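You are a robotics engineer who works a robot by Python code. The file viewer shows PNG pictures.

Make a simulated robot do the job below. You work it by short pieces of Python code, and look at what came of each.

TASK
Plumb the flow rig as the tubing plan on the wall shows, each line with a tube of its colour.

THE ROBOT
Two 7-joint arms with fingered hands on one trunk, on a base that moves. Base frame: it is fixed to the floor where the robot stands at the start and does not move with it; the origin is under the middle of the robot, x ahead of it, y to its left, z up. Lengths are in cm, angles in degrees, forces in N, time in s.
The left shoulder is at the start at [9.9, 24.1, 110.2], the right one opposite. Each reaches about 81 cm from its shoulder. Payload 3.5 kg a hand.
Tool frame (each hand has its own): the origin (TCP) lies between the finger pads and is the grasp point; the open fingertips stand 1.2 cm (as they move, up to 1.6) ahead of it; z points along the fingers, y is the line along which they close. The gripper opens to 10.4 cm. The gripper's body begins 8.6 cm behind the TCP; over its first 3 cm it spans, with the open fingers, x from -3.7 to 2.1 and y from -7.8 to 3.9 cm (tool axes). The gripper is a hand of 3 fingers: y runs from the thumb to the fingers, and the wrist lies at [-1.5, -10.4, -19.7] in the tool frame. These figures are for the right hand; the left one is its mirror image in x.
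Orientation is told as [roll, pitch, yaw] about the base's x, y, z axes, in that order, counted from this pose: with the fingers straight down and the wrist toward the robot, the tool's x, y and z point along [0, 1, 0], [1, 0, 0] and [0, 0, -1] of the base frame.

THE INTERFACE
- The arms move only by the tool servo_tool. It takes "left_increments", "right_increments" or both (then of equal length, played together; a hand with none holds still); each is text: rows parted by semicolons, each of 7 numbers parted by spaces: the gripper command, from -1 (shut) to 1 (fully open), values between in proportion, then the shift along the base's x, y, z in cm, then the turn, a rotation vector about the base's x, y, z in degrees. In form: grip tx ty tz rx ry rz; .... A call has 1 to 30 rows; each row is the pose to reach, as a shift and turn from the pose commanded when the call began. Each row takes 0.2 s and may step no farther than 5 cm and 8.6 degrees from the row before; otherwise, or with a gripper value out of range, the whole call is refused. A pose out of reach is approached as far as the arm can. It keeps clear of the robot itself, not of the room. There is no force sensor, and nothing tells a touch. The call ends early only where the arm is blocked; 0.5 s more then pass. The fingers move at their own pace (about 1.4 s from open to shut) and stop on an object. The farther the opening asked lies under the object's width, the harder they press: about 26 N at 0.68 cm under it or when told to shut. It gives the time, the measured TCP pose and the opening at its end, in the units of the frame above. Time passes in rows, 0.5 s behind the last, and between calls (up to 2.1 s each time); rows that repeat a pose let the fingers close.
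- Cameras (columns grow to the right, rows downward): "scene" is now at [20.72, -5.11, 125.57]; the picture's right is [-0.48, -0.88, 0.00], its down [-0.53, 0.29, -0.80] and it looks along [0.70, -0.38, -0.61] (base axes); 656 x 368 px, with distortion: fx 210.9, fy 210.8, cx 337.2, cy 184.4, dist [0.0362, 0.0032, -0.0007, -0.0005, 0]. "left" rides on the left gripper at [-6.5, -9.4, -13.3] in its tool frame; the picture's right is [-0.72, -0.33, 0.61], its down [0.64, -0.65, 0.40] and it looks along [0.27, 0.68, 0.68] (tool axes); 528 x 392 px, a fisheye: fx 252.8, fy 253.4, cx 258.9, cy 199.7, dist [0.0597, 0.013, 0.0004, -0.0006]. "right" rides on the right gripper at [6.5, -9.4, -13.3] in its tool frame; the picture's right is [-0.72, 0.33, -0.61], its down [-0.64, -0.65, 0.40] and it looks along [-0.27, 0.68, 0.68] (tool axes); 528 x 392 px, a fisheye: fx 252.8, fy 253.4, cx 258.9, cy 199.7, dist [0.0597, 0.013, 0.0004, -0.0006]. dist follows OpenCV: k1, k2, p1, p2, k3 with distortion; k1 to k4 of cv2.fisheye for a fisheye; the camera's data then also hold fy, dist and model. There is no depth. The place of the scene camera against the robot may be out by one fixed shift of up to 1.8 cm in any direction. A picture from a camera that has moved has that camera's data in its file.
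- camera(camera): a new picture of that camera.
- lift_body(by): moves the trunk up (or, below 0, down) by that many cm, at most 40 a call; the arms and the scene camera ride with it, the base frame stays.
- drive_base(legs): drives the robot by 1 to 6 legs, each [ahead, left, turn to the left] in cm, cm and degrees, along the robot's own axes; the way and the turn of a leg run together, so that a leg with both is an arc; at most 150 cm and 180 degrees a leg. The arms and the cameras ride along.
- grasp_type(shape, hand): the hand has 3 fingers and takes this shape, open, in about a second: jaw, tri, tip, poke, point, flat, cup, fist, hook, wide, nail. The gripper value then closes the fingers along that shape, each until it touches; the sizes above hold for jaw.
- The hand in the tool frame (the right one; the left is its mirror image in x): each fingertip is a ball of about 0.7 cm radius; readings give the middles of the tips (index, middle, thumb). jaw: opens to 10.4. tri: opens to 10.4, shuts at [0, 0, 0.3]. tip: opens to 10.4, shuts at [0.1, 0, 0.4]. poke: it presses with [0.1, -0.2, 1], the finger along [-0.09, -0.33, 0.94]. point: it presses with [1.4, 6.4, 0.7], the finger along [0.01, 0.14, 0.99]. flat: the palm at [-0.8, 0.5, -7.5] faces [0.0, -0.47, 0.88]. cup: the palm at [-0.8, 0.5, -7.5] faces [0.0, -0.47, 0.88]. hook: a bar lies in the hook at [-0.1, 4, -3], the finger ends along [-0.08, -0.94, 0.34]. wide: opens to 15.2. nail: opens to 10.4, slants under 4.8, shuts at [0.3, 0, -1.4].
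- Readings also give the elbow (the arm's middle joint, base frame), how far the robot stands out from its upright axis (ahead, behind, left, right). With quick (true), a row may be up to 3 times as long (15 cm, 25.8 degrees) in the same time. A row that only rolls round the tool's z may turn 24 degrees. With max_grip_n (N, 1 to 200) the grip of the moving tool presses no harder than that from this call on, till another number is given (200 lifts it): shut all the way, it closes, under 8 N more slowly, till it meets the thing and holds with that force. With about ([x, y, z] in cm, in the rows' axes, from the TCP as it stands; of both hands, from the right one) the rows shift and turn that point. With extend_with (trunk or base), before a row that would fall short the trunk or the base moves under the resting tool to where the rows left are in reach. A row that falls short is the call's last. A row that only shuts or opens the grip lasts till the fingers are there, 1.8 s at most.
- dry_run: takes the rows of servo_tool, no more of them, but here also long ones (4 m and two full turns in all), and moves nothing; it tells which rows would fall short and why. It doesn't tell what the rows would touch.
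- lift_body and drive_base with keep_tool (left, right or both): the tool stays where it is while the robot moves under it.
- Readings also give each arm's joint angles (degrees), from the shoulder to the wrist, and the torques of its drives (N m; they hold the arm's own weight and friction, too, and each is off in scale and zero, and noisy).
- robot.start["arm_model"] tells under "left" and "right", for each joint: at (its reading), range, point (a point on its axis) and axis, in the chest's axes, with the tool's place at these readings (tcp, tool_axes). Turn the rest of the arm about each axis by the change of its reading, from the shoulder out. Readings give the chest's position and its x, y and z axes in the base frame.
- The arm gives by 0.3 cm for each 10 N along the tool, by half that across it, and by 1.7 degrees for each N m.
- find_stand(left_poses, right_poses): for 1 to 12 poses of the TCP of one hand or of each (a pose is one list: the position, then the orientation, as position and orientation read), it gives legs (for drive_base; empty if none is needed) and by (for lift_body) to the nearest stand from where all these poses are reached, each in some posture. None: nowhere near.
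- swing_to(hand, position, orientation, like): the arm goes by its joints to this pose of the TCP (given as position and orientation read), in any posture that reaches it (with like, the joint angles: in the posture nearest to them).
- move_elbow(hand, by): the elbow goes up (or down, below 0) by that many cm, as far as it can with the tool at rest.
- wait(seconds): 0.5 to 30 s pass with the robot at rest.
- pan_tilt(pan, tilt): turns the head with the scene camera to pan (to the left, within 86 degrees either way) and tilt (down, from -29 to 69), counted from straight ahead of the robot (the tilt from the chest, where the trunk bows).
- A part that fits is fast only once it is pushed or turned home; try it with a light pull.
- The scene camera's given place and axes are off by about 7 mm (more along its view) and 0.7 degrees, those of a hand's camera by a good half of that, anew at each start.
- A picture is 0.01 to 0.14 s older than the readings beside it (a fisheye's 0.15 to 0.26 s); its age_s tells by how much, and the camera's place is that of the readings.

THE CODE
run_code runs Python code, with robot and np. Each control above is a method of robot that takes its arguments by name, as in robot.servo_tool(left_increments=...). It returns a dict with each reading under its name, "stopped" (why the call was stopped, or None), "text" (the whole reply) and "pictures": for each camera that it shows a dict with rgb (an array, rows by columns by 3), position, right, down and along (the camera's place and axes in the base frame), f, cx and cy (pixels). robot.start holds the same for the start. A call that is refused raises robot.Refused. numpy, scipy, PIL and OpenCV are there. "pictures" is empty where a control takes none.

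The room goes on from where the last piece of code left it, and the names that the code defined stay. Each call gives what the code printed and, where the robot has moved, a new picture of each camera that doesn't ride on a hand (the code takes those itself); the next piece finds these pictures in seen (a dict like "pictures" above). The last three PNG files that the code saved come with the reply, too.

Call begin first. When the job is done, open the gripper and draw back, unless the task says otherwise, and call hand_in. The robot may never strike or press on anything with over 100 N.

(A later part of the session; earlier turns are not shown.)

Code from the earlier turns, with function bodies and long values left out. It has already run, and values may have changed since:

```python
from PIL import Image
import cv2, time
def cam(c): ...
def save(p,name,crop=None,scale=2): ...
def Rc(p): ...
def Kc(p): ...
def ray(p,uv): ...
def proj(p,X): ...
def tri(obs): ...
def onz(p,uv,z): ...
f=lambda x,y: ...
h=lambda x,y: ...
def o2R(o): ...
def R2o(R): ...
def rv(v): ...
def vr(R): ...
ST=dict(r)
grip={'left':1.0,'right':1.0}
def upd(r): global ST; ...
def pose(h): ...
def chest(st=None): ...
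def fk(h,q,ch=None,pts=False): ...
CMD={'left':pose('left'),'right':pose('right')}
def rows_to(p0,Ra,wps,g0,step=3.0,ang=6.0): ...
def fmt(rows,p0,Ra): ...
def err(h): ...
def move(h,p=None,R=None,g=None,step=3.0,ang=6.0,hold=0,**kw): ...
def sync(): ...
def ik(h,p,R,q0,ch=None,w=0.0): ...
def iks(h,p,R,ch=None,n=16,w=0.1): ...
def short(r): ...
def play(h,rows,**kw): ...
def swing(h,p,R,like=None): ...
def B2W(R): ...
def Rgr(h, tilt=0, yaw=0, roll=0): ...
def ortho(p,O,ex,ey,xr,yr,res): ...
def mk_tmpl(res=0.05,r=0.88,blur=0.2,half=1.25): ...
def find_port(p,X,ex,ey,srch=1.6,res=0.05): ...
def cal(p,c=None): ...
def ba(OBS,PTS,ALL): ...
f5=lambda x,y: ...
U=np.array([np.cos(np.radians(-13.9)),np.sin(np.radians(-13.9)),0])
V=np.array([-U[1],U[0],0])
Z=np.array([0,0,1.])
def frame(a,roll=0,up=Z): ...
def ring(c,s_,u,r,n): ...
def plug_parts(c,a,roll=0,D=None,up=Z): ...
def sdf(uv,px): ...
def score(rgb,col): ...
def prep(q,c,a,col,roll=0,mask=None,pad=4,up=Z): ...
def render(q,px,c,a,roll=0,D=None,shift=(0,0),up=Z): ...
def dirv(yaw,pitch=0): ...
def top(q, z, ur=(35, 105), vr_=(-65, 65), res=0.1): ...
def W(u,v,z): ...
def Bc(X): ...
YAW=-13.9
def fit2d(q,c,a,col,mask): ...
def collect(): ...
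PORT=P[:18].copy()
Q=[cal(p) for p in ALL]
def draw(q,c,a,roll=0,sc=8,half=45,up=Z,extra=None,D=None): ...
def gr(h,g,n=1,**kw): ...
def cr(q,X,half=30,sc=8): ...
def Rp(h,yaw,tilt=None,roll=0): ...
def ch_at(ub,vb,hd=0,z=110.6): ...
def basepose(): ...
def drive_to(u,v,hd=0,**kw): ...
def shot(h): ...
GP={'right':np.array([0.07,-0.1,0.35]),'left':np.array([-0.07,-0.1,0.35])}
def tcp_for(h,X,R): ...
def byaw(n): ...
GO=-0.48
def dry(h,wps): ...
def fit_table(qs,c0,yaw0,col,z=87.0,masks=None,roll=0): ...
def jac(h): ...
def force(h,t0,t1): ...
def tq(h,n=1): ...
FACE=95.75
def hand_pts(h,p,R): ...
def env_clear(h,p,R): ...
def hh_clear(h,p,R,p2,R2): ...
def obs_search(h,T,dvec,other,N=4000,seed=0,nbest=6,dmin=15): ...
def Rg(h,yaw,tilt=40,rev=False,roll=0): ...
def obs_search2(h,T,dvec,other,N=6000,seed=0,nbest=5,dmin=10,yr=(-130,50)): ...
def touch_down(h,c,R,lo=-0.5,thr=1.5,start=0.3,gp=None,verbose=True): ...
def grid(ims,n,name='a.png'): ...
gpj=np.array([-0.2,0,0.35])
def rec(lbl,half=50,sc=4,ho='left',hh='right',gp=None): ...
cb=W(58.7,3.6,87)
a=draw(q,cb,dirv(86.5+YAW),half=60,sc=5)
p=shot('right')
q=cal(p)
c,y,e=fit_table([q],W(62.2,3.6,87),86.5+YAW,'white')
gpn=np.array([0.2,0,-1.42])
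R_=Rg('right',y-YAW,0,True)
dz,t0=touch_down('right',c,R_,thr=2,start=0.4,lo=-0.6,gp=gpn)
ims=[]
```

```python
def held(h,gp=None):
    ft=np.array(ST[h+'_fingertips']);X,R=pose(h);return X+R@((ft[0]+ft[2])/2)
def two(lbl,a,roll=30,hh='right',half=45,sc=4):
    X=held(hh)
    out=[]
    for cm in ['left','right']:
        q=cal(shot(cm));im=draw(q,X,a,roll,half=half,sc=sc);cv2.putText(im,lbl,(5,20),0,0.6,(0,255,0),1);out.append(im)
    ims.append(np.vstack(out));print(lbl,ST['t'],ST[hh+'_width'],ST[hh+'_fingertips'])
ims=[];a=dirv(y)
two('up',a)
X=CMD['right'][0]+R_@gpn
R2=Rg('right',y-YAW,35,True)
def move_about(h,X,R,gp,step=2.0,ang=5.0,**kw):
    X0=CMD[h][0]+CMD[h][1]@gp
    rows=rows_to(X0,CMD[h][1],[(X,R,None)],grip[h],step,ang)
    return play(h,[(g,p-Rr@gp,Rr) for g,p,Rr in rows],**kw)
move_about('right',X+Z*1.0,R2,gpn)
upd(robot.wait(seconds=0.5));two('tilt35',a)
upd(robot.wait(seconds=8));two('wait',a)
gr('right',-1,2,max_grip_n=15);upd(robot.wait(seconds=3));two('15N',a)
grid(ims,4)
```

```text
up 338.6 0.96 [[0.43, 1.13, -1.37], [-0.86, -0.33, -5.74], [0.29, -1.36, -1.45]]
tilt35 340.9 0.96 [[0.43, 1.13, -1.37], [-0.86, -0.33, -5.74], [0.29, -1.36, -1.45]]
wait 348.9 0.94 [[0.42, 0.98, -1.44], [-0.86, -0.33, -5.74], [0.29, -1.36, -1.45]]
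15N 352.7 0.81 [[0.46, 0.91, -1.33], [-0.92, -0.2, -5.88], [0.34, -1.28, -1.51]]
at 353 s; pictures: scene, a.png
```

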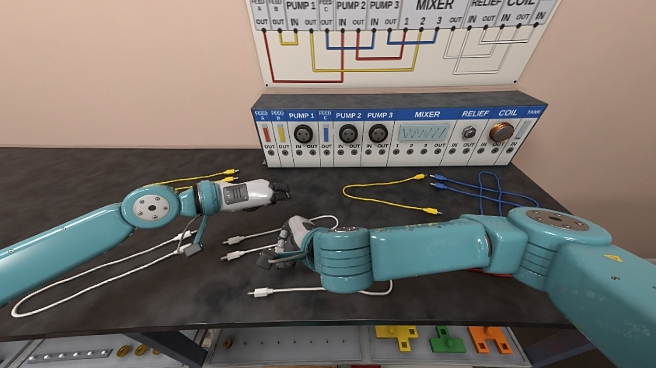

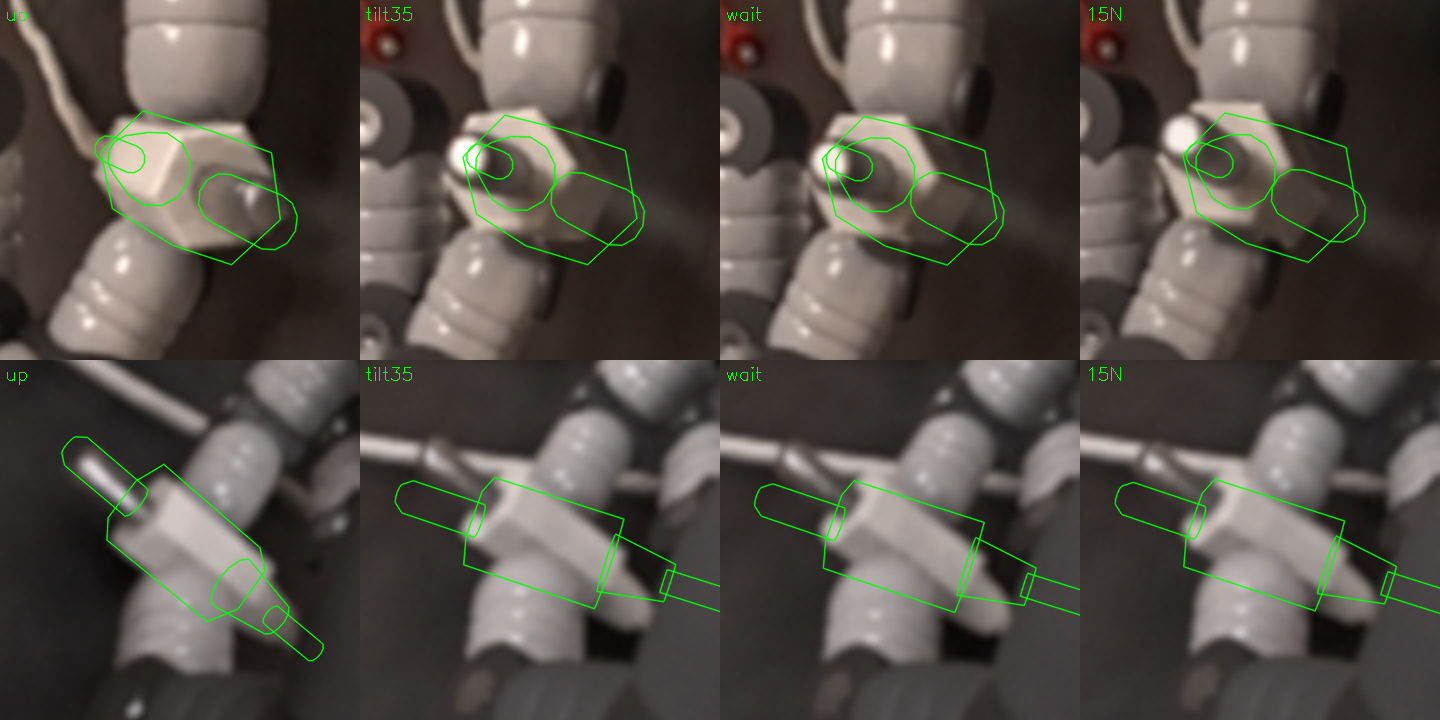

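```python
ims=[]
gr('right',-1,1,max_grip_n=6)
Xc=np.array([c[0],c[1],87.0])
dz,t0=touch_down('right',Xc,R2,thr=3,start=0.4,lo=-0.5,gp=gpn)
two('down',a)
move('right',CMD['right'][0]+Z*1.5,step=0.8);two('relift',a)
move('right',CMD['right'][0]-Z*1.3,step=0.8)
gr('right',GO,max_grip_n=200);two('open',a,roll=0)
grid(ims,4)
```

```text
dz 0.40 [ 0.45  0.35 -0.44] z 87.55
  dz 0.30 [ 0.2   0.22 -0.49] z 87.40
  dz 0.20 [ 0.28  0.29 -0.39] z 87.31
  dz 0.10 [-0.07 -0.25 -0.15] z 87.11
  dz 0.00 [-0.21 -0.18 -0.29] z 87.13
  dz -0.10 [-0.37 -1.04 -0.83] z 87.16
  dz -0.20 [-0.12 -1.32 -1.89] z 87.03
  dz -0.30 [ 0.76  0.09 -3.19] z 86.82
down 364.5 0.81 [[0.41, 1.04, -1.46], [-0.92, -0.2, -5.88], [0.31, -1.45, -1.57]]
relift 365.4 0.79 [[0.41, 1.04, -1.46], [-0.92, -0.2, -5.88], [0.31, -1.45, -1.57]]
open 367.6 2.66 [[0.16, 1.99, -1.38], [-0.94, -0.33, -4.84], [0.17, -2.23, -1.58]]
at 368 s; pictures: scene, a.png
```

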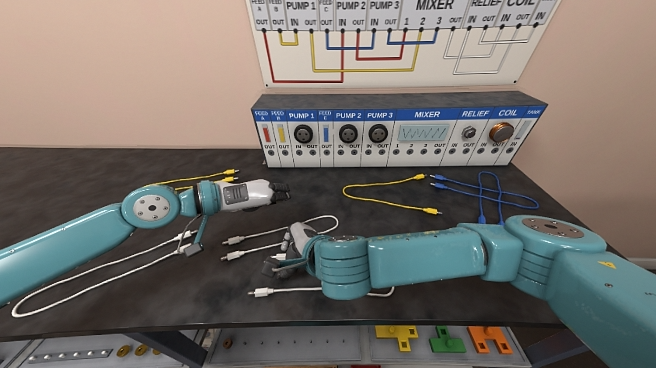

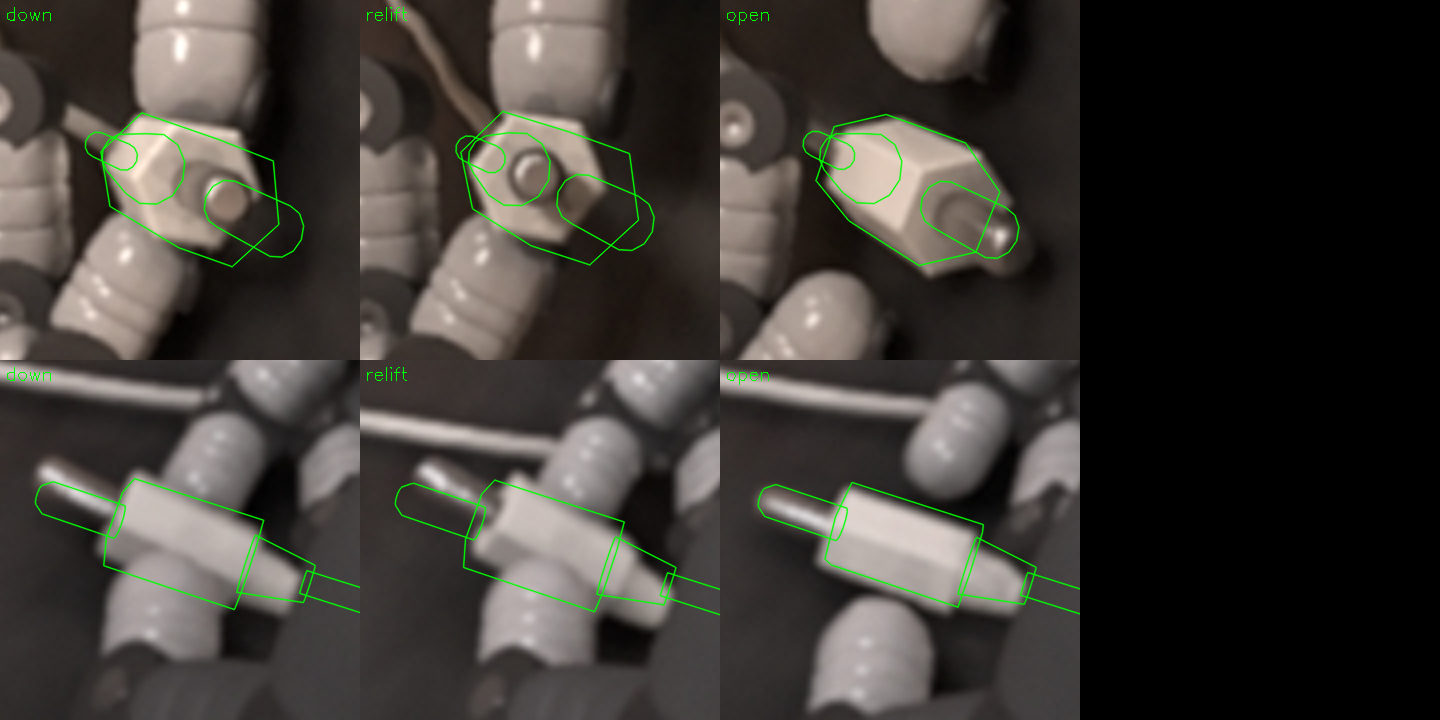

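```python
ims=[]
dz,t0=touch_down('right',Xc,R2,thr=2,start=0.0,lo=-0.6,gp=gpn)
gr('right',-1,1,max_grip_n=5);print(force('right',t0,tq('right',2)));two('shut',a)
move('right',CMD['right'][0]+Z*1.6,step=0.8);two('lift',a)
gr('right',-1,1,max_grip_n=15);upd(robot.wait(seconds=4));two('15N',a)
upd(robot.wait(seconds=20));two('20s',a)
grid(ims,4)
```

```text
dz 0.00 [ 0.12  0.25 -0.3 ] z 87.16
  dz -0.10 [-0.38 -0.54  0.  ] z 87.08
  dz -0.20 [ 0.44  1.12 -1.41] z 86.92
  dz -0.30 [ 0.03  0.66 -2.57] z 86.78
[-0.22 -0.03 -1.14]
shut 376.2 1.1 [[0.32, 1.09, -1.4], [-0.85, -0.39, -5.02], [0.36, -1.54, -1.5]]
lift 377.0 1.03 [[0.29, 1.09, -1.35], [-0.76, -0.41, -5.43], [0.3, -1.43, -1.58]]
15N 381.6 0.87 [[0.34, 0.92, -1.33], [-0.75, -0.18, -5.78], [0.26, -1.41, -1.52]]
20s 401.6 0.81 [[0.33, 1.04, -1.26], [-0.81, -0.33, -5.83], [0.26, -1.41, -1.52]]
at 402 s; pictures: scene, a.png
```

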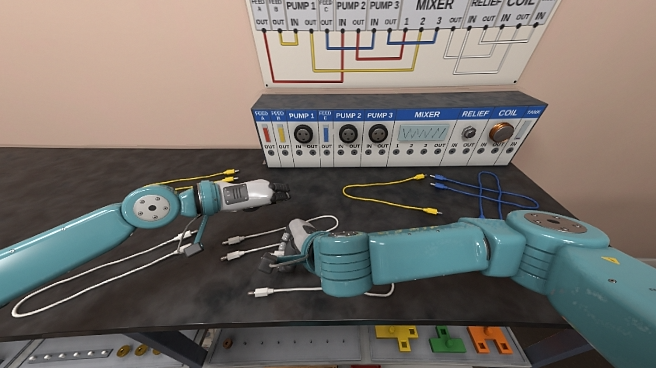

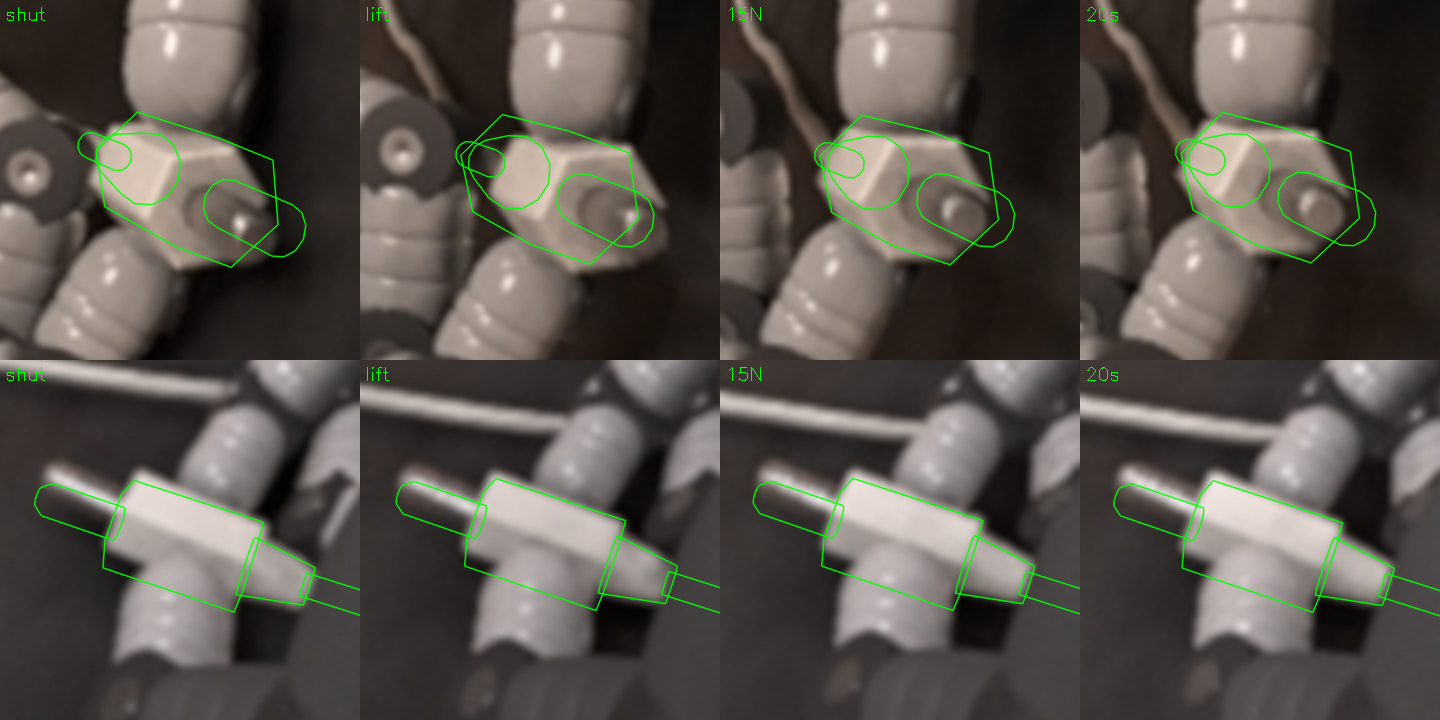

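```python
move('right',CMD['right'][0]-Z*1.4,step=0.8)
gr('right',GO,max_grip_n=200)
move('right',CMD['right'][0]+Z*8)
move('left',W(72,25,108),Rgr('left',42,-3,0))
gr('right',-0.78)
upd(robot.pan_tilt(pan=0,tilt=20))
q=cal(shot('scene'))
X=q['position']+q['along']*24+q['down']*8
ims=[];HG=[]
def tool_ortho(q,h,ax1,ax2,off,xr,yr,res=0.025):
    X,R=pose(h);im=ortho(q,X+R@np.array(off,float),R@np.array(ax1,float),R@np.array(ax2,float),xr,yr,res).copy()
    for x in range(int(xr[0]),int(xr[1])+1):
        for y in range(int(yr[0]),int(yr[1])+1):
            cv2.circle(im,(int((x-xr[0])/res),int((y-yr[0])/res)),3 if (x%5==0 and y%5==0) else 1,(255,0,0) if x==0 or y==0 else (0,255,0),-1)
    return im
for yaw,tilt in [(0,-20),(-90,0)]:
    R_=rv([0,0,YAW])@rv([0,20,0])@o2R([0,0,90+yaw]) if yaw==0 else rv([0,0,YAW])@rv([0,25,0])@o2R([0,0,45])
    print(dry('right',[(X,R_)]))
print(Bc(X),ST['right_fingertips'])
for z in [112.6]:
  for rol in [0,20,35]:
    ch=ch_at(20,-12,0,z)
    for v in [-30,-45,-60]:
        sol=iks('right',W(93.5,v,92.1)-Rg('right',0,40,True,rol)@gpn,Rg('right',0,40,True,rol),ch,n=8)
        print(rol,v,[(s_[0].round(0).tolist(),round(s_[2])) for s_ in sol[:2]])
```

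```text
every row is in reach
every row is in reach
[ 58.94  -6.87 115.2 ] [[0.42, 1.32, -1.4], [-0.95, -0.41, -4.72], [0.32, -1.36, -1.5]]
0 -30 [([100.0, 7.0, -104.0, 54.0, -135.0, 87.0, -23.0], 28), ([85.0, 7.0, -70.0, 54.0, 14.0, -95.0, 143.0], 20)]
0 -45 [([84.0, 29.0, -72.0, 66.0, 20.0, -87.0, 139.0], 28), ([63.0, 4.0, -10.0, 66.0, -31.0, -83.0, 104.0], 27)]
0 -60 [([84.0, 41.0, -70.0, 58.0, 25.0, -70.0, 128.0], 44), ([65.0, 15.0, 4.0, 58.0, -25.0, -70.0, 92.0], 38)]
20 -30 [([98.0, 17.0, -92.0, 62.0, -131.0, 80.0, -20.0], 33), ([86.0, 15.0, -69.0, 62.0, 31.0, -88.0, 151.0], 21)]
20 -45 [([87.0, 35.0, -71.0, 67.0, 40.0, -78.0, 142.0], 30), ([92.0, 36.0, -81.0, 67.0, -135.0, 75.0, -35.0], 29)]
20 -60 [([87.0, 43.0, -67.0, 52.0, 47.0, -64.0, 121.0], 50), ([70.0, 22.0, -1.0, 52.0, -0.0, -75.0, 95.0], 40)]
35 -30 [([93.0, 23.0, -82.0, 65.0, -127.0, 74.0, -21.0], 37), ([86.0, 21.0, -67.0, 65.0, 43.0, -80.0, 154.0], 18)]
35 -45 [([88.0, 39.0, -71.0, 65.0, -125.0, 70.0, -39.0], 39), ([87.0, 38.0, -70.0, 65.0, 54.0, -71.0, 141.0], 31)]
35 -60 [([88.0, 42.0, -65.0, 42.0, -116.0, 62.0, -68.0], 40), ([101.0, 44.0, -99.0, 42.0, -92.0, 52.0, -65.0], 40)]
at 409 s; pictures: scene
```

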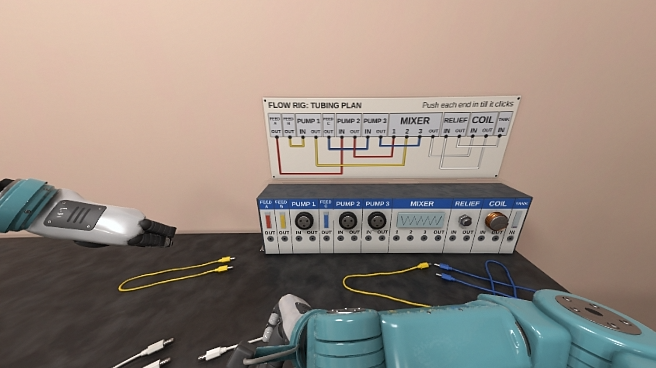

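```python
R_=Rg('right',0,0,False)
move('right',W(66,-12,108),Rg('right',-45,10,False))
move('right',W(64,-8,113),rv([0,0,YAW])@rv([0,15,0])@o2R([0,0,80]))
upd(robot.wait(seconds=0.5))
q=cal(shot('scene'))
a_=tool_ortho(q,'right',[0,-1,0],[0,0,1],[0,0,0],(-7,16),(-18,2),0.02)
print('scene cam in tool',pose('right')[1].T@(q['position']-pose('right')[0]))
Image.fromarray(a_).save('a.png')
move('right',W(68,-14,108),Rg('right',0,0,False))
move('left',W(76,8,112),Rgr('left',75,-30,0))
upd(robot.wait(seconds=0.5))
q=cal(shot('left'))
print('left cam in tool',pose('right')[1].T@(q['position']-pose('right')[0]))
b_=tool_ortho(q,'right',[1,0,0],[0,0,1],[0,3,0],(-8,12),(-18,2),0.02)
Image.fromarray(b_).save('b.png')
```

```text
scene cam in tool [ 28.53  -3.7  -11.11]
left cam in tool [-0.15 36.85 -0.81]
at 418 s; pictures: scene, a.png, b.png
```

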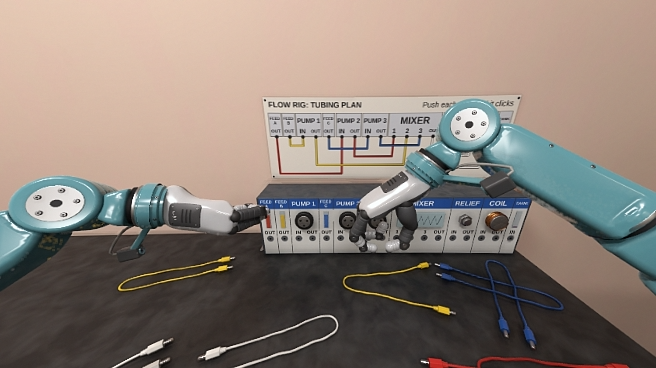

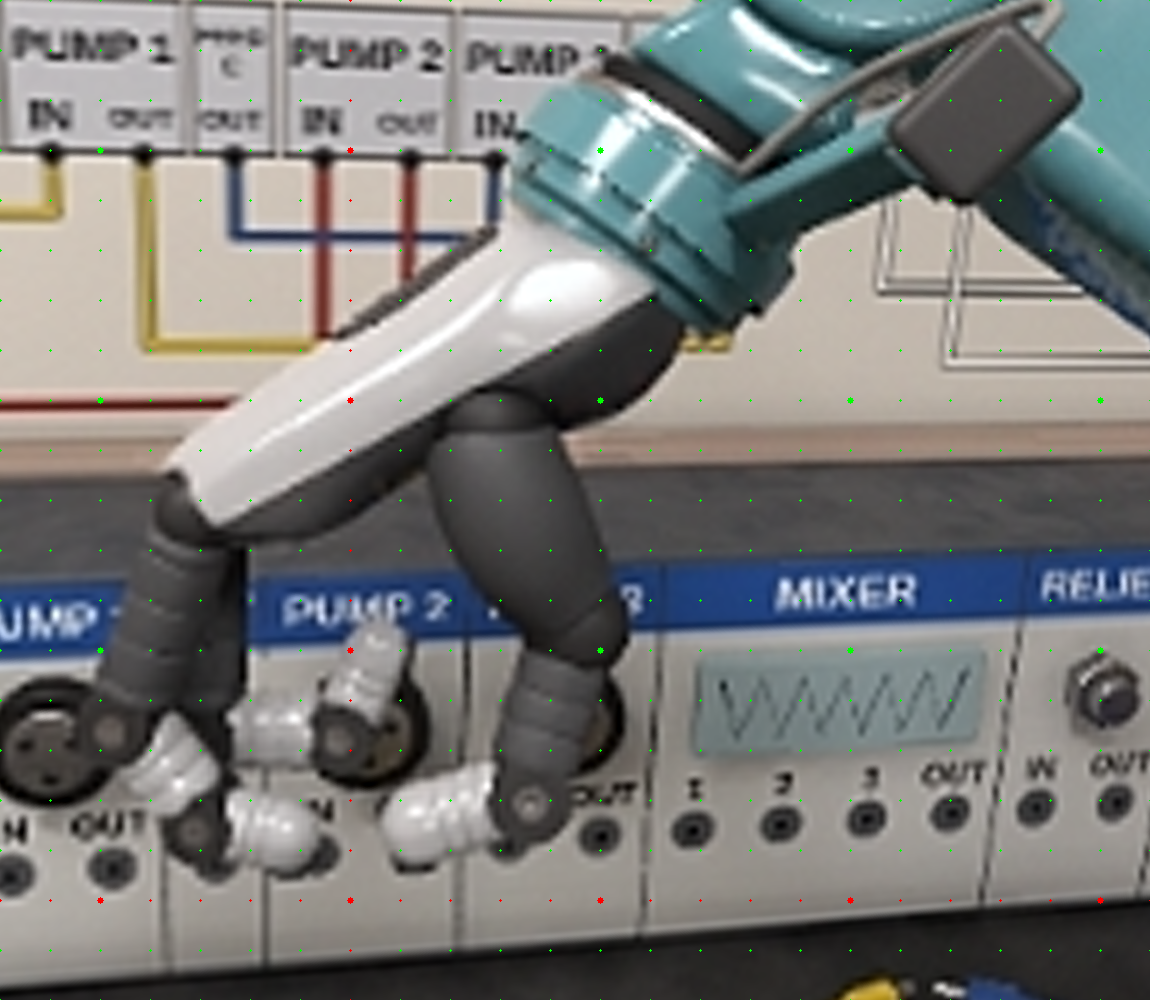

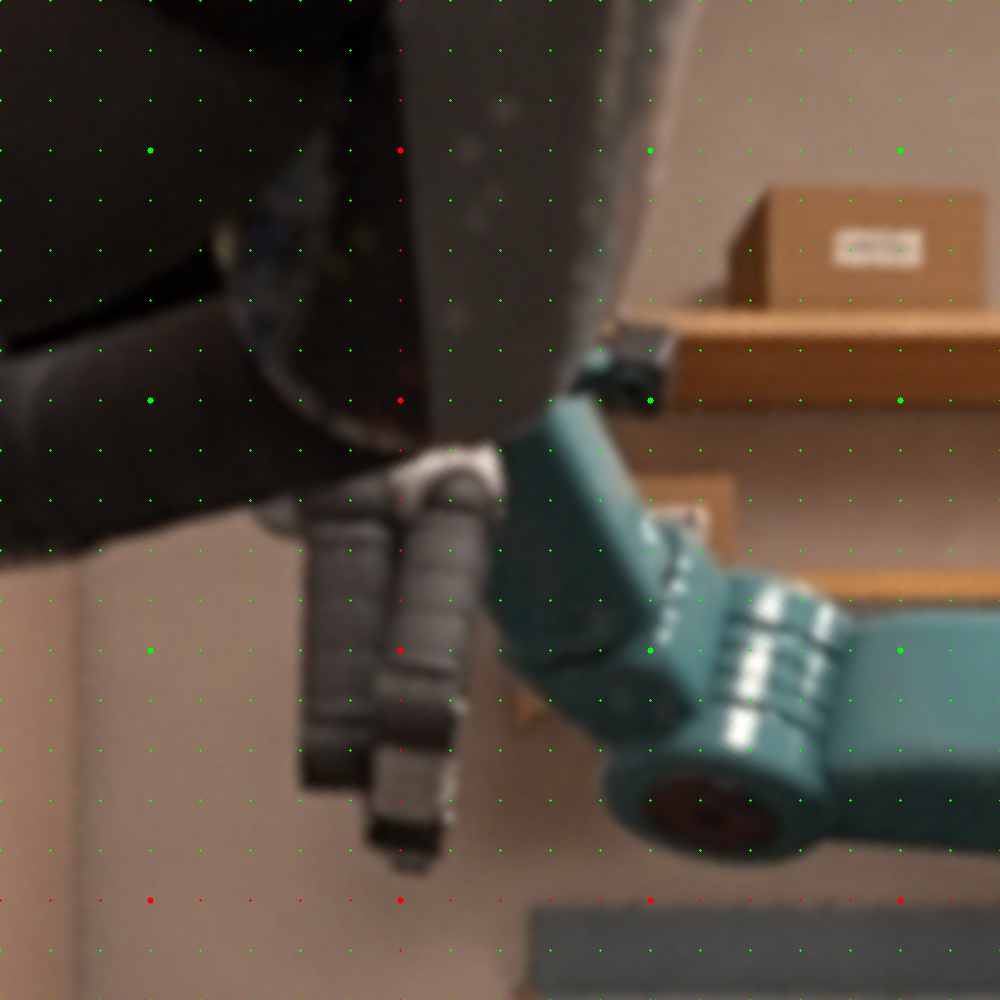

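```python
def capsules(h,opening=0.0):
    o=opening/2
    L=[((0.35,1.2+o,-1.4),(0.2,3.1+o,-1.7),0.74),((0.2,3.1+o,-1.7),(0.4,4.7+o*.7,-3.5),0.8),((0.4,4.7+o*.7,-3.5),(1.1,3.3,-7.8),0.88),
       ((-1.1,3.2,-7.7),(-1.1,3.0,-3.1),0.87),((-1.1,3.0,-3.1),(-1,0.2,-3.2),0.78),((-1,0.2,-3.2),(-0.9,-0.4,-5.5),0.72),
       ((0.3,-1.4-o,-1.5),(0.3,-3.6-o,-2.1),0.85),((0.3,-3.6-o,-2.1),(0.5,-4.5-o*.5,-5.2),0.98),((0.5,-4.3-o*.5,-5.6),(0.8,-3,-8.5),1.45),
       ((0.8,2.6,-8.4),(0.5,-4,-12.3),1.4),((-1.4,2.6,-8.4),(-1.5,-4,-12.3),1.4),((-1,-5,-13.6),(-1.5,-6.5,-15.2),2.9),((-1.5,-7.5,-16.3),(-1.5,-10.4,-19.7),3.8),
       ((6.7,-9.9,-13.9),(7.2,-11,-15),1.8),((1.5,-7,-13.5),(6.5,-10,-14.5),0.7)]
    P_=[];r_=[]
    for a,b,r in L:
        a,b=np.array(a),np.array(b);n=max(2,int(np.linalg.norm(b-a)/0.5)+1)
        for t in np.linspace(0,1,n): P_.append(a+(b-a)*t);r_.append(r)
    P_=np.array(P_)
    if h=='left': P_[:,0]*=-1
    return P_,np.array(r_)
GN={'right':np.array([0.28,-0.12,-1.44]),'left':np.array([-0.28,-0.12,-1.44])}
PV=Bc(PORT)[:,1];PZ=92.1
def cyl_d(B,v,z,r,u0,u1):
    dr=np.hypot(B[:,1]-v,B[:,2]-z)-r;du=np.maximum(u0-B[:,0],B[:,0]-u1)
    return np.hypot(np.maximum(dr,0),np.maximum(du,0))+np.minimum(np.maximum(dr,du),0)
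def box_d(B,lo,hi):
    d=np.maximum(np.array(lo)-B,B-np.array(hi));return np.linalg.norm(np.maximum(d,0),axis=1)+np.minimum(d.max(1),0)
def clear(h,p,R,plugged=(),opening=0.0,table=True):
    P_,r_=capsules(h,opening);B=Bc(p+P_@R.T);D={}
    D['rig']=box_d(B,[FACE,-63,0],[125,16.5,104.5])
    for nm,k in [('p1',2),('p2',5),('p3',7),('coil',15)]: D[nm]=cyl_d(B,(PV[k]+PV[k+1])/2,98.6,2.75,FACE-2.0,FACE+1)
    D['relief']=cyl_d(B,(PV[13]+PV[14])/2,98.6,1.7,FACE-2.2,FACE+1)
    D['mixer']=box_d(B,[FACE-0.9,-39.3,96],[FACE+1,-25,101.2])
    for k in plugged:
        D['plug%d'%k]=np.minimum(cyl_d(B,PV[k-1],PZ,0.75,FACE-2.3,FACE),cyl_d(B,PV[k-1],PZ,0.42,FACE-3.6,FACE))
    if table: D['table']=B[:,2]-86.1
    D={k:(v-r_).min() for k,v in D.items()}
    k=min(D,key=D.get);return round(D[k],2),k
ims=[]
for i in [7,10,15,17,18,25]:
    q=Q[i];v0=(PV[7]+PV[8])/2;im=ortho(q,W(95.75,v0,92.1),-V,-Z,(-7,7),(-11,2),0.05).copy()
    for d_,c_ in [(0,(255,0,0)),(1,(0,255,0)),(2,(0,255,255))]:
        X=ring(W(95.75-d_,v0,98.6),V,Z,2.75,40)
        dd=X-q['position'];t_=(95.75-q['position']@U)/(dd@U);Y=q['position']+dd*t_[:,None]
        cv2.polylines(im,[np.c_[(-(Y@V-v0)+7)/0.05,(-(Y[:,2]-92.1)+11)/0.05].astype(np.int32)],True,c_,1)
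    ims.append(im)
grid(ims,6)
for k,pl_ in [(7,[8]),(8,[9]),(17,[16]),(16,[15])]:
  for h_,rev in [('right',False),('right',True),('left',False),('left',True)]:
    best=[]
    for tilt in ([40,45,50] if not rev else [30,35]):
        b=max([(clear(h_,W(FACE-1.45,PV[k-1],PZ)-Rg(h_,0,tilt,rev,ro)@GN[h_],Rg(h_,0,tilt,rev,ro),pl_,0.5),ro) for ro in range(-45,46,5)],key=lambda x:x[0][0]-0.002*abs(x[1]))
        best.append((tilt,float(b[0][0]),b[0][1],b[1]))
    print(k,h_,rev,best)
move('left',W(70,22,110),Rgr('left',55,-20,0))
drive_to(20,-12)
upd(robot.pan_tilt(pan=-10,tilt=38))
```

```text
7 right False [(40, 0.59, 'rig', -45), (45, 0.66, 'rig', -35), (50, 0.66, 'rig', -30)]
7 right True [(30, 0.04, 'plug8', -15), (35, 0.03, 'plug8', -15)]
7 left False [(40, 0.34, 'p2', -25), (45, 0.64, 'p2', -25), (50, 0.66, 'rig', -30)]
7 left True [(30, 0.54, 'p2', -25), (35, 0.62, 'rig', -25)]
8 right False [(40, 0.28, 'plug9', -20), (45, 0.37, 'p3', -25), (50, 0.52, 'p3', -25)]
8 right True [(30, -0.08, 'p3', -15), (35, -0.0, 'p3', -20)]
8 left False [(40, -0.49, 'plug9', -5), (45, -0.32, 'p3', -10), (50, -0.25, 'p3', -15)]
8 left True [(30, -0.11, 'p3', -15), (35, 0.01, 'plug9', -15)]
17 right False [(40, -0.51, 'coil', 10), (45, -0.33, 'plug16', 10), (50, -0.25, 'coil', 15)]
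17 right True [(30, -0.11, 'coil', 15), (35, -0.03, 'plug16', 15)]
17 left False [(40, 0.24, 'plug16', 20), (45, 0.38, 'coil', 25), (50, 0.49, 'plug16', 25)]
17 left True [(30, -0.11, 'plug16', 15), (35, 0.07, 'plug16', -45)]
16 right False [(40, 0.34, 'coil', 25), (45, 0.64, 'coil', 25), (50, 0.66, 'rig', 25)]
16 right True [(30, 0.54, 'coil', 25), (35, 0.62, 'rig', 25)]
16 left False [(40, 0.59, 'rig', 45), (45, 0.65, 'coil', 30), (50, 0.66, 'rig', 30)]
16 left True [(30, 0.61, 'rig', 25), (35, 0.62, 'rig', 25)]
base [ 19.6 -12.1  -0.8]
at 422 s; pictures: scene, a.png
```

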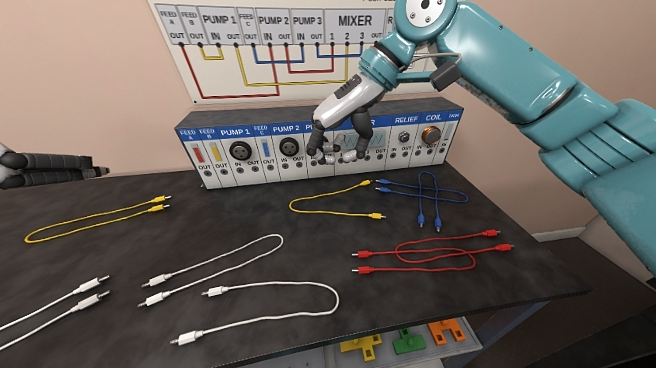

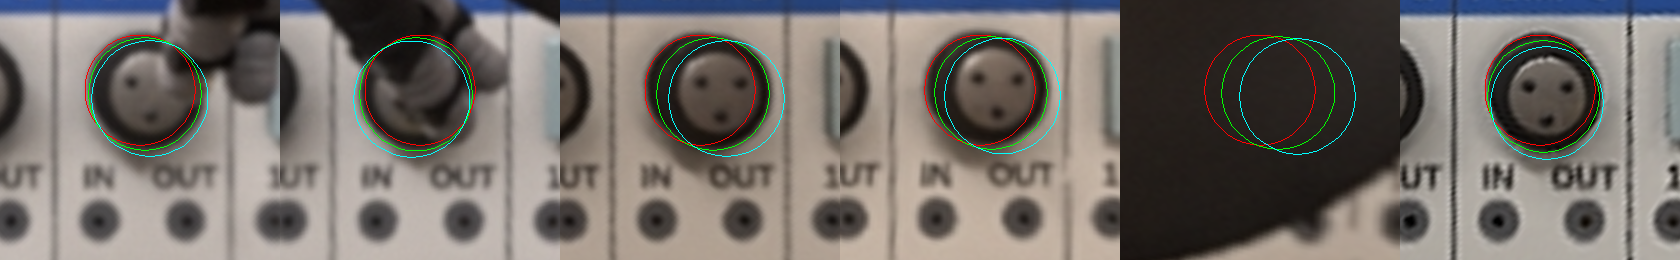

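```python
def clear(h,p,R,plugged=(),opening=0.0,table=True):
    P_,r_=capsules(h,opening);B=Bc(p+P_@R.T);D={}
    D['rig']=box_d(B,[FACE,-63,0],[125,16.5,104.5])
    for nm,k in [('p1',2),('p2',5),('p3',7),('coil',15)]: D[nm]=cyl_d(B,(PV[k]+PV[k+1])/2,98.6,2.75,FACE-(2.0 if nm=='coil' else 1.3),FACE+1)
    D['relief']=cyl_d(B,(PV[13]+PV[14])/2,98.6,1.7,FACE-2.2,FACE+1)
    D['mixer']=box_d(B,[FACE-0.9,-39.3,96],[FACE+1,-25,101.2])
    for k in plugged:
        D['plug%d'%k]=np.minimum(cyl_d(B,PV[k-1],PZ,0.75,FACE-2.3,FACE),cyl_d(B,PV[k-1],PZ,0.42,FACE-3.6,FACE))
    if table: D['table']=B[:,2]-86.1
    D={k:(v-r_).min() for k,v in D.items()}
    k=min(D,key=D.get);return float(round(D[k],2)),k
move('right',W(84,-52,99),Rg('right',-70,45),g=GO)
upd(robot.wait(seconds=0.5));q1=cal(shot('right'))
move('right',W(68,-52,99),Rg('right',-60,40))
upd(robot.wait(seconds=0.5));q2=cal(shot('right'))
Image.fromarray(np.hstack([top(q1,86.4,(68,96),(-62,-32),0.04),top(q2,86.4,(50,78),(-60,-28),0.04)])).save('a.png')
```

```text
at 428 s; pictures: scene, a.png
```

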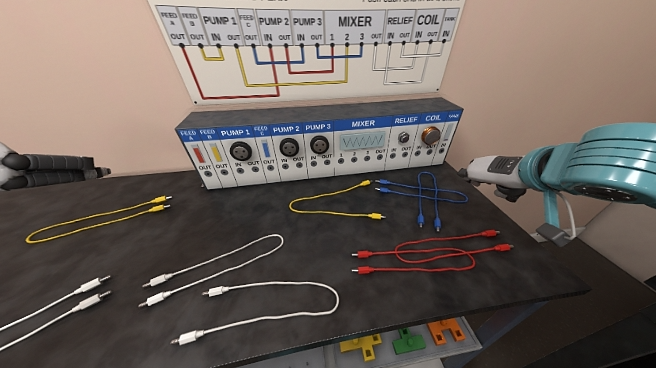

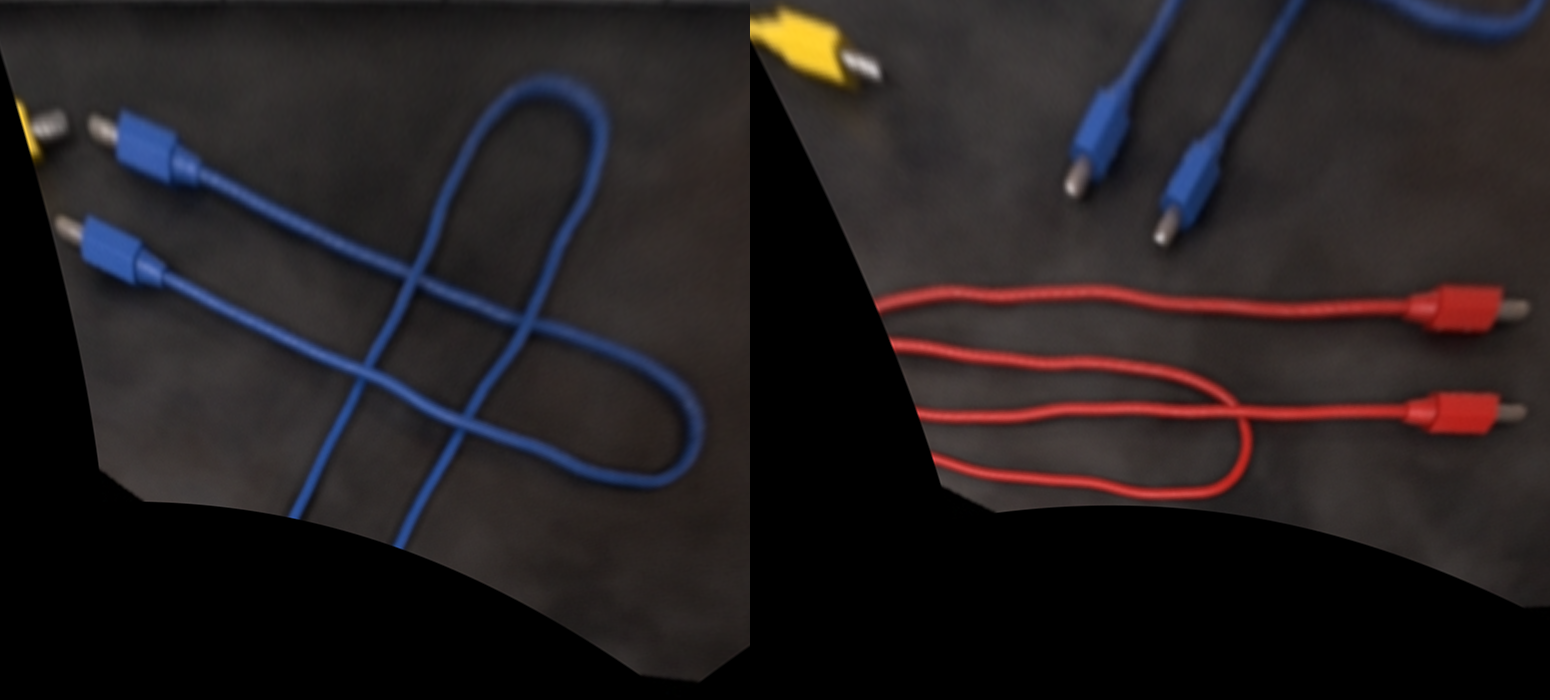

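```python
def scene_top(ur=(50,100),vr_=(-66,52),res=0.1,name='t.png',z=86.9):
    q=cal(shot('scene'));im=top(q,z,ur,vr_,res).copy()
    for v in range(int(np.ceil(vr_[0]/10))*10,vr_[1],10):
        x=int((vr_[1]-v)/res);cv2.putText(im,str(v),(x-8,im.shape[0]-4),0,0.4,(0,255,0),1)
        for u in range(int(np.ceil(ur[0]/10))*10,ur[1],10):
            cv2.drawMarker(im,(x,int((ur[1]-u)/res)),(0,255,0),cv2.MARKER_CROSS,5,1)
    for u in range(int(np.ceil(ur[0]/10))*10,ur[1],10): cv2.putText(im,str(u),(2,int((ur[1]-u)/res)+4),0,0.4,(0,255,0),1)
    if name: Image.fromarray(im).save(name)
    return q
def gpose(h,c,yaw,tilt,rev=False,back=0.35,roll=0):
    R=Rg(h,yaw,tilt,rev,roll);X=np.array(c,float)-dirv(yaw+YAW)*back
    return X-R@GN[h],R,X
def fit_multi(q,c,yaw,col,mask=None):
    best=None
    for dy in [0,-15,15]:
        try: r_=fit_table([q],c,yaw+YAW+dy,col,masks=[mask])
        except Exception as e: continue
        if best is None or r_[2]<best[2]: best=r_
        if best[2]<0.13: break
    return best[0],best[1]-YAW,best[2]
qs=scene_top(name=None)
c0=onz(qs,(366,183),87.0);print(Bc(c0))
c,y,e=fit_multi(qs,c0,-75,'yellow');print(Bc(c),y,e)
p_,R_,X=gpose('right',c+Z*4,y,45)
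print(clear('right',p_,R_,opening=1.5),clear('right',p_-Z*4,R_,opening=1.5,table=False))
print(dry('right',[(p_-U*5+Z*3,R_),(p_,R_),(p_-Z*4,R_)]))
```

```text
[ 89.36 -32.52  87.  ]
[ 89.66 -32.37  87.  ] -75.58263804820521 0.20418253497455421
(0.5, 'rig') (0.5, 'rig')
every row is in reach
at 428 s; pictures: scene
```

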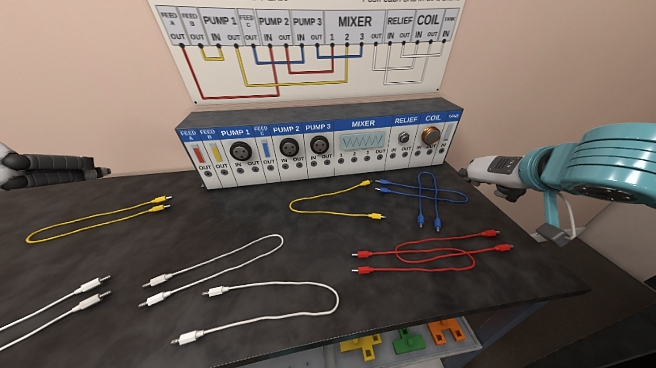

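```python
move('right',p_-U*7+Z*5,R_)
move('right',p_-U*1.0+Z*0.3,R_,step=2)
upd(robot.wait(seconds=0.5));p=shot('right');q=cal(p)
c,y,e=fit_multi(q,c,y,'yellow');print(Bc(c),y,e,ST['right_joint angles'])
p_,R_,X=gpose('right',c,y,45)
print(clear('right',p_,R_,opening=1.4,table=False))
Image.fromarray(np.hstack([draw(q,c,dirv(y+YAW),half=49,sc=4),p['rgb']])).save('a.png')
```

```text
[ 89.59 -32.49  87.  ] -72.37815204746674 0.15408115008758538 [90.2, 20.7, -85.8, 76.6, 24.1, -83.4, 29.5]
(0.79, 'rig')
at 432 s; pictures: scene, a.png
```

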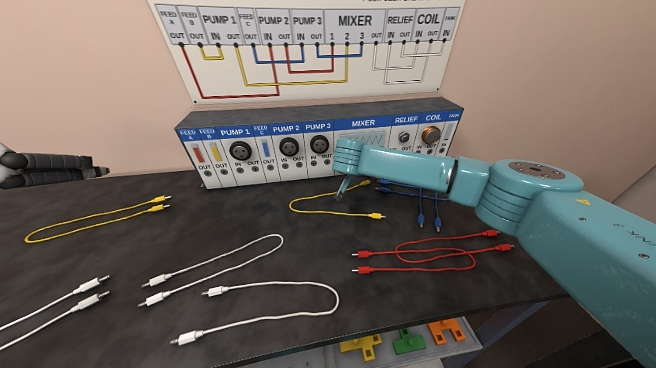

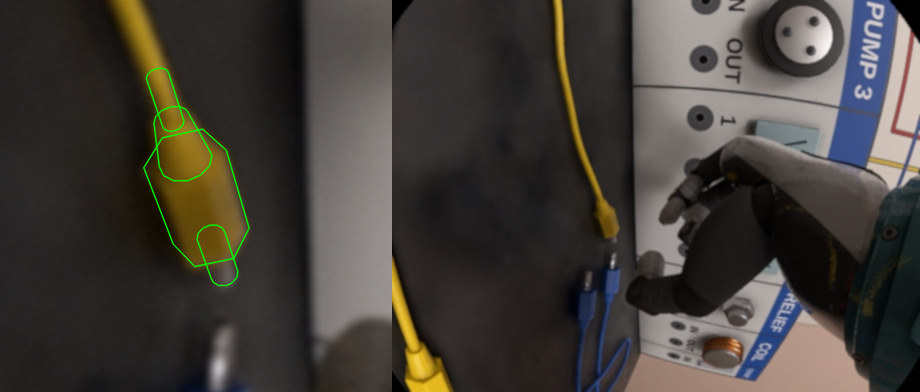

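```python
def seat(h,X,R,thr=2.0,lo=-0.55,start=0.15,verbose=False):
    gp=GN[h]
    move(h,X+Z*1.5-R@gp,R,step=1.0);move(h,X+Z*0.6-R@gp,R,step=0.5)
    t0=tq(h,3);dz=start;log=[]
    while dz>=lo-1e-6:
        move(h,X+Z*dz-R@gp,R,step=0.5)
        F=force(h,t0,tq(h,2));log.append(round(float(F[2]),1))
        if F[2]<-thr: break
        dz-=0.1
    print('touch dz %.2f'%dz,log,'z %.2f'%held(h)[2])
    return dz
def gap(h):
    ft=np.array(ST[h+'_fingertips']);return float(round(ft[0,1]-ft[2,1],2))
def pinch(h,lift=2.0,N=15):
    gr(h,-1,1,max_grip_n=5);g0=gap(h)
    move(h,CMD[h][0]+Z*lift,step=0.8);g1=gap(h)
    gr(h,-1,1,max_grip_n=N);upd(robot.wait(seconds=1.5))
    print('gap',g0,g1,gap(h),'width',ST[h+'_width'])
seat('right',X,R_)
q=cal(shot('right'));a=draw(q,c,dirv(y+YAW),half=45,sc=5)
pinch('right')
q=cal(shot('right'));b=draw(q,held('right')+dirv(y+YAW)*0.35,dirv(y+YAW),30,half=45,sc=5)
Image.fromarray(np.hstack([a,b])).save('a.png')
```

```text
touch dz -0.15 [0.2, -0.1, -1.0, -2.7] z 86.88
gap 3.1 2.62 2.62 width 0.84
at 443 s; pictures: scene, a.png
```

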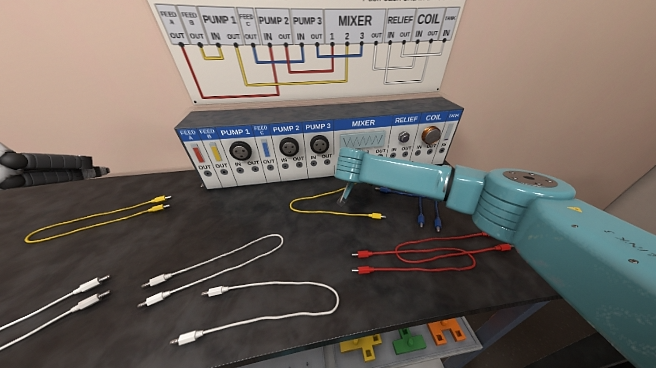

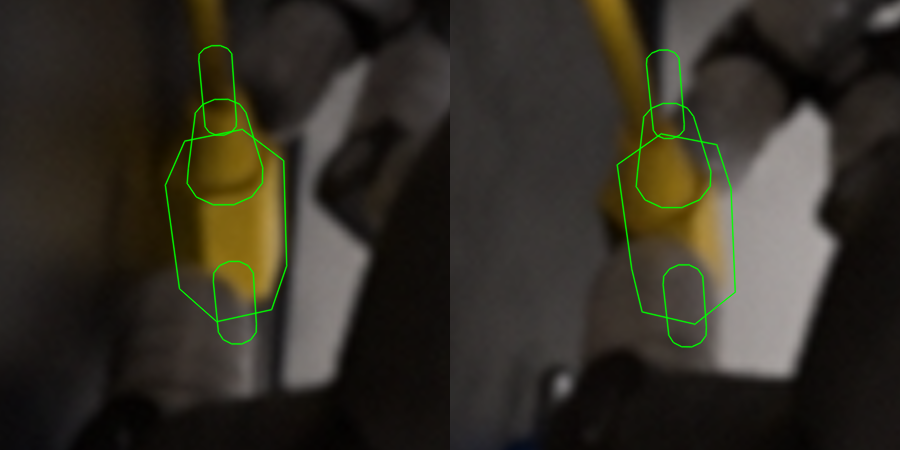

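```python
R_=Rg('right',0,45,False,0)
move_about('right',W(85,-31,89.3),Rg('right',-50,45),GN['right'])
move_about('right',W(86,-30,89.5),R_,GN['right'])
print(gap('right'),ST['right_joint angles'])
wp=[(W(75,2,108),Rgr('left',60,-30,0)),(W(80,-17,103),Rgr('left',80,-55,-8))]
for w_ in wp: move('left',*w_)
upd(robot.wait(seconds=0.5));print(ST['left_joint angles'],gap('right'))
X=held('right')+U*0.35
qL=cal(shot('left'));qR=cal(shot('right'))
Image.fromarray(np.hstack([draw(qL,X,U,30,half=39,sc=7)[:540],draw(qR,X,U,30,half=45,sc=6)])).save('a.png')
```

```text
1.26 [98.8, 44.2, -103.0, 85.0, 104.3, -20.3, -76.5]
[67.6, 16.4, -39.9, 74.6, 118.6, -62.3, -140.7] 0.94
at 450 s; pictures: scene, a.png
```

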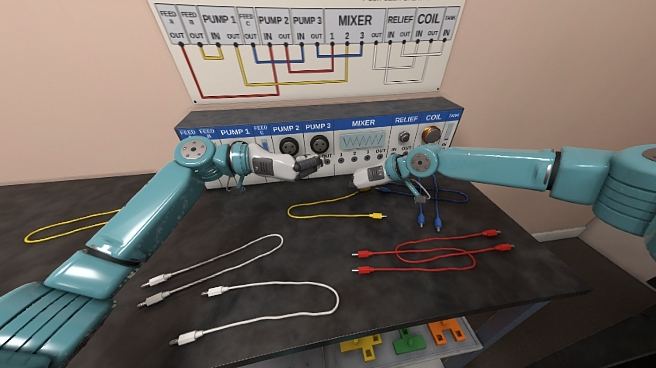

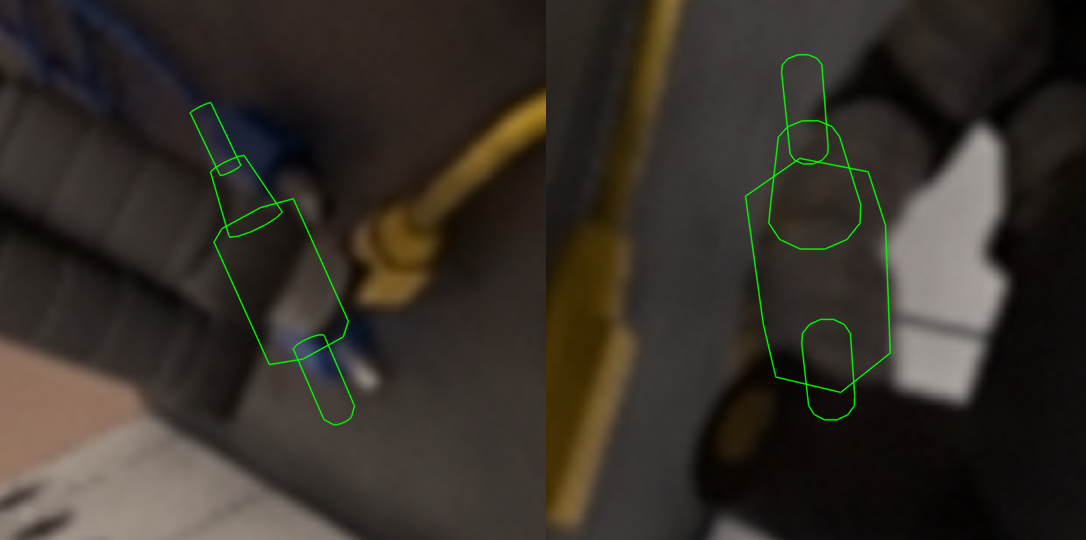

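```python
move('left',W(75,2,108),Rgr('left',60,-30,0))
gr('right',GO,max_grip_n=200)
move('right',CMD['right'][0]+Z*5)
def look_plug(h,c,y,col,tilt=40,rev=False,up=4.0,off=None):
    p_,R_,X=gpose(h,np.array(c)+Z*up,y,tilt,rev)
    if off is not None: p_=p_+off
    move(h,p_,R_,g=GO,max_grip_n=200);upd(robot.wait(seconds=0.5))
    q=cal(shot(h));c,y,e=fit_multi(q,c,y,col);print('plug',Bc(c),round(y,1),round(e,3))
    return c,y,q
c,y,q=look_plug('right',W(86.6,-31.8,87),-60,'yellow')
Image.fromarray(np.hstack([draw(q,c,dirv(y+YAW),half=49,sc=4),q['rgb']])).save('a.png')
```

```text
plug [ 86.71 -31.74  87.  ] -66.4 0.182
at 457 s; pictures: scene, a.png
```

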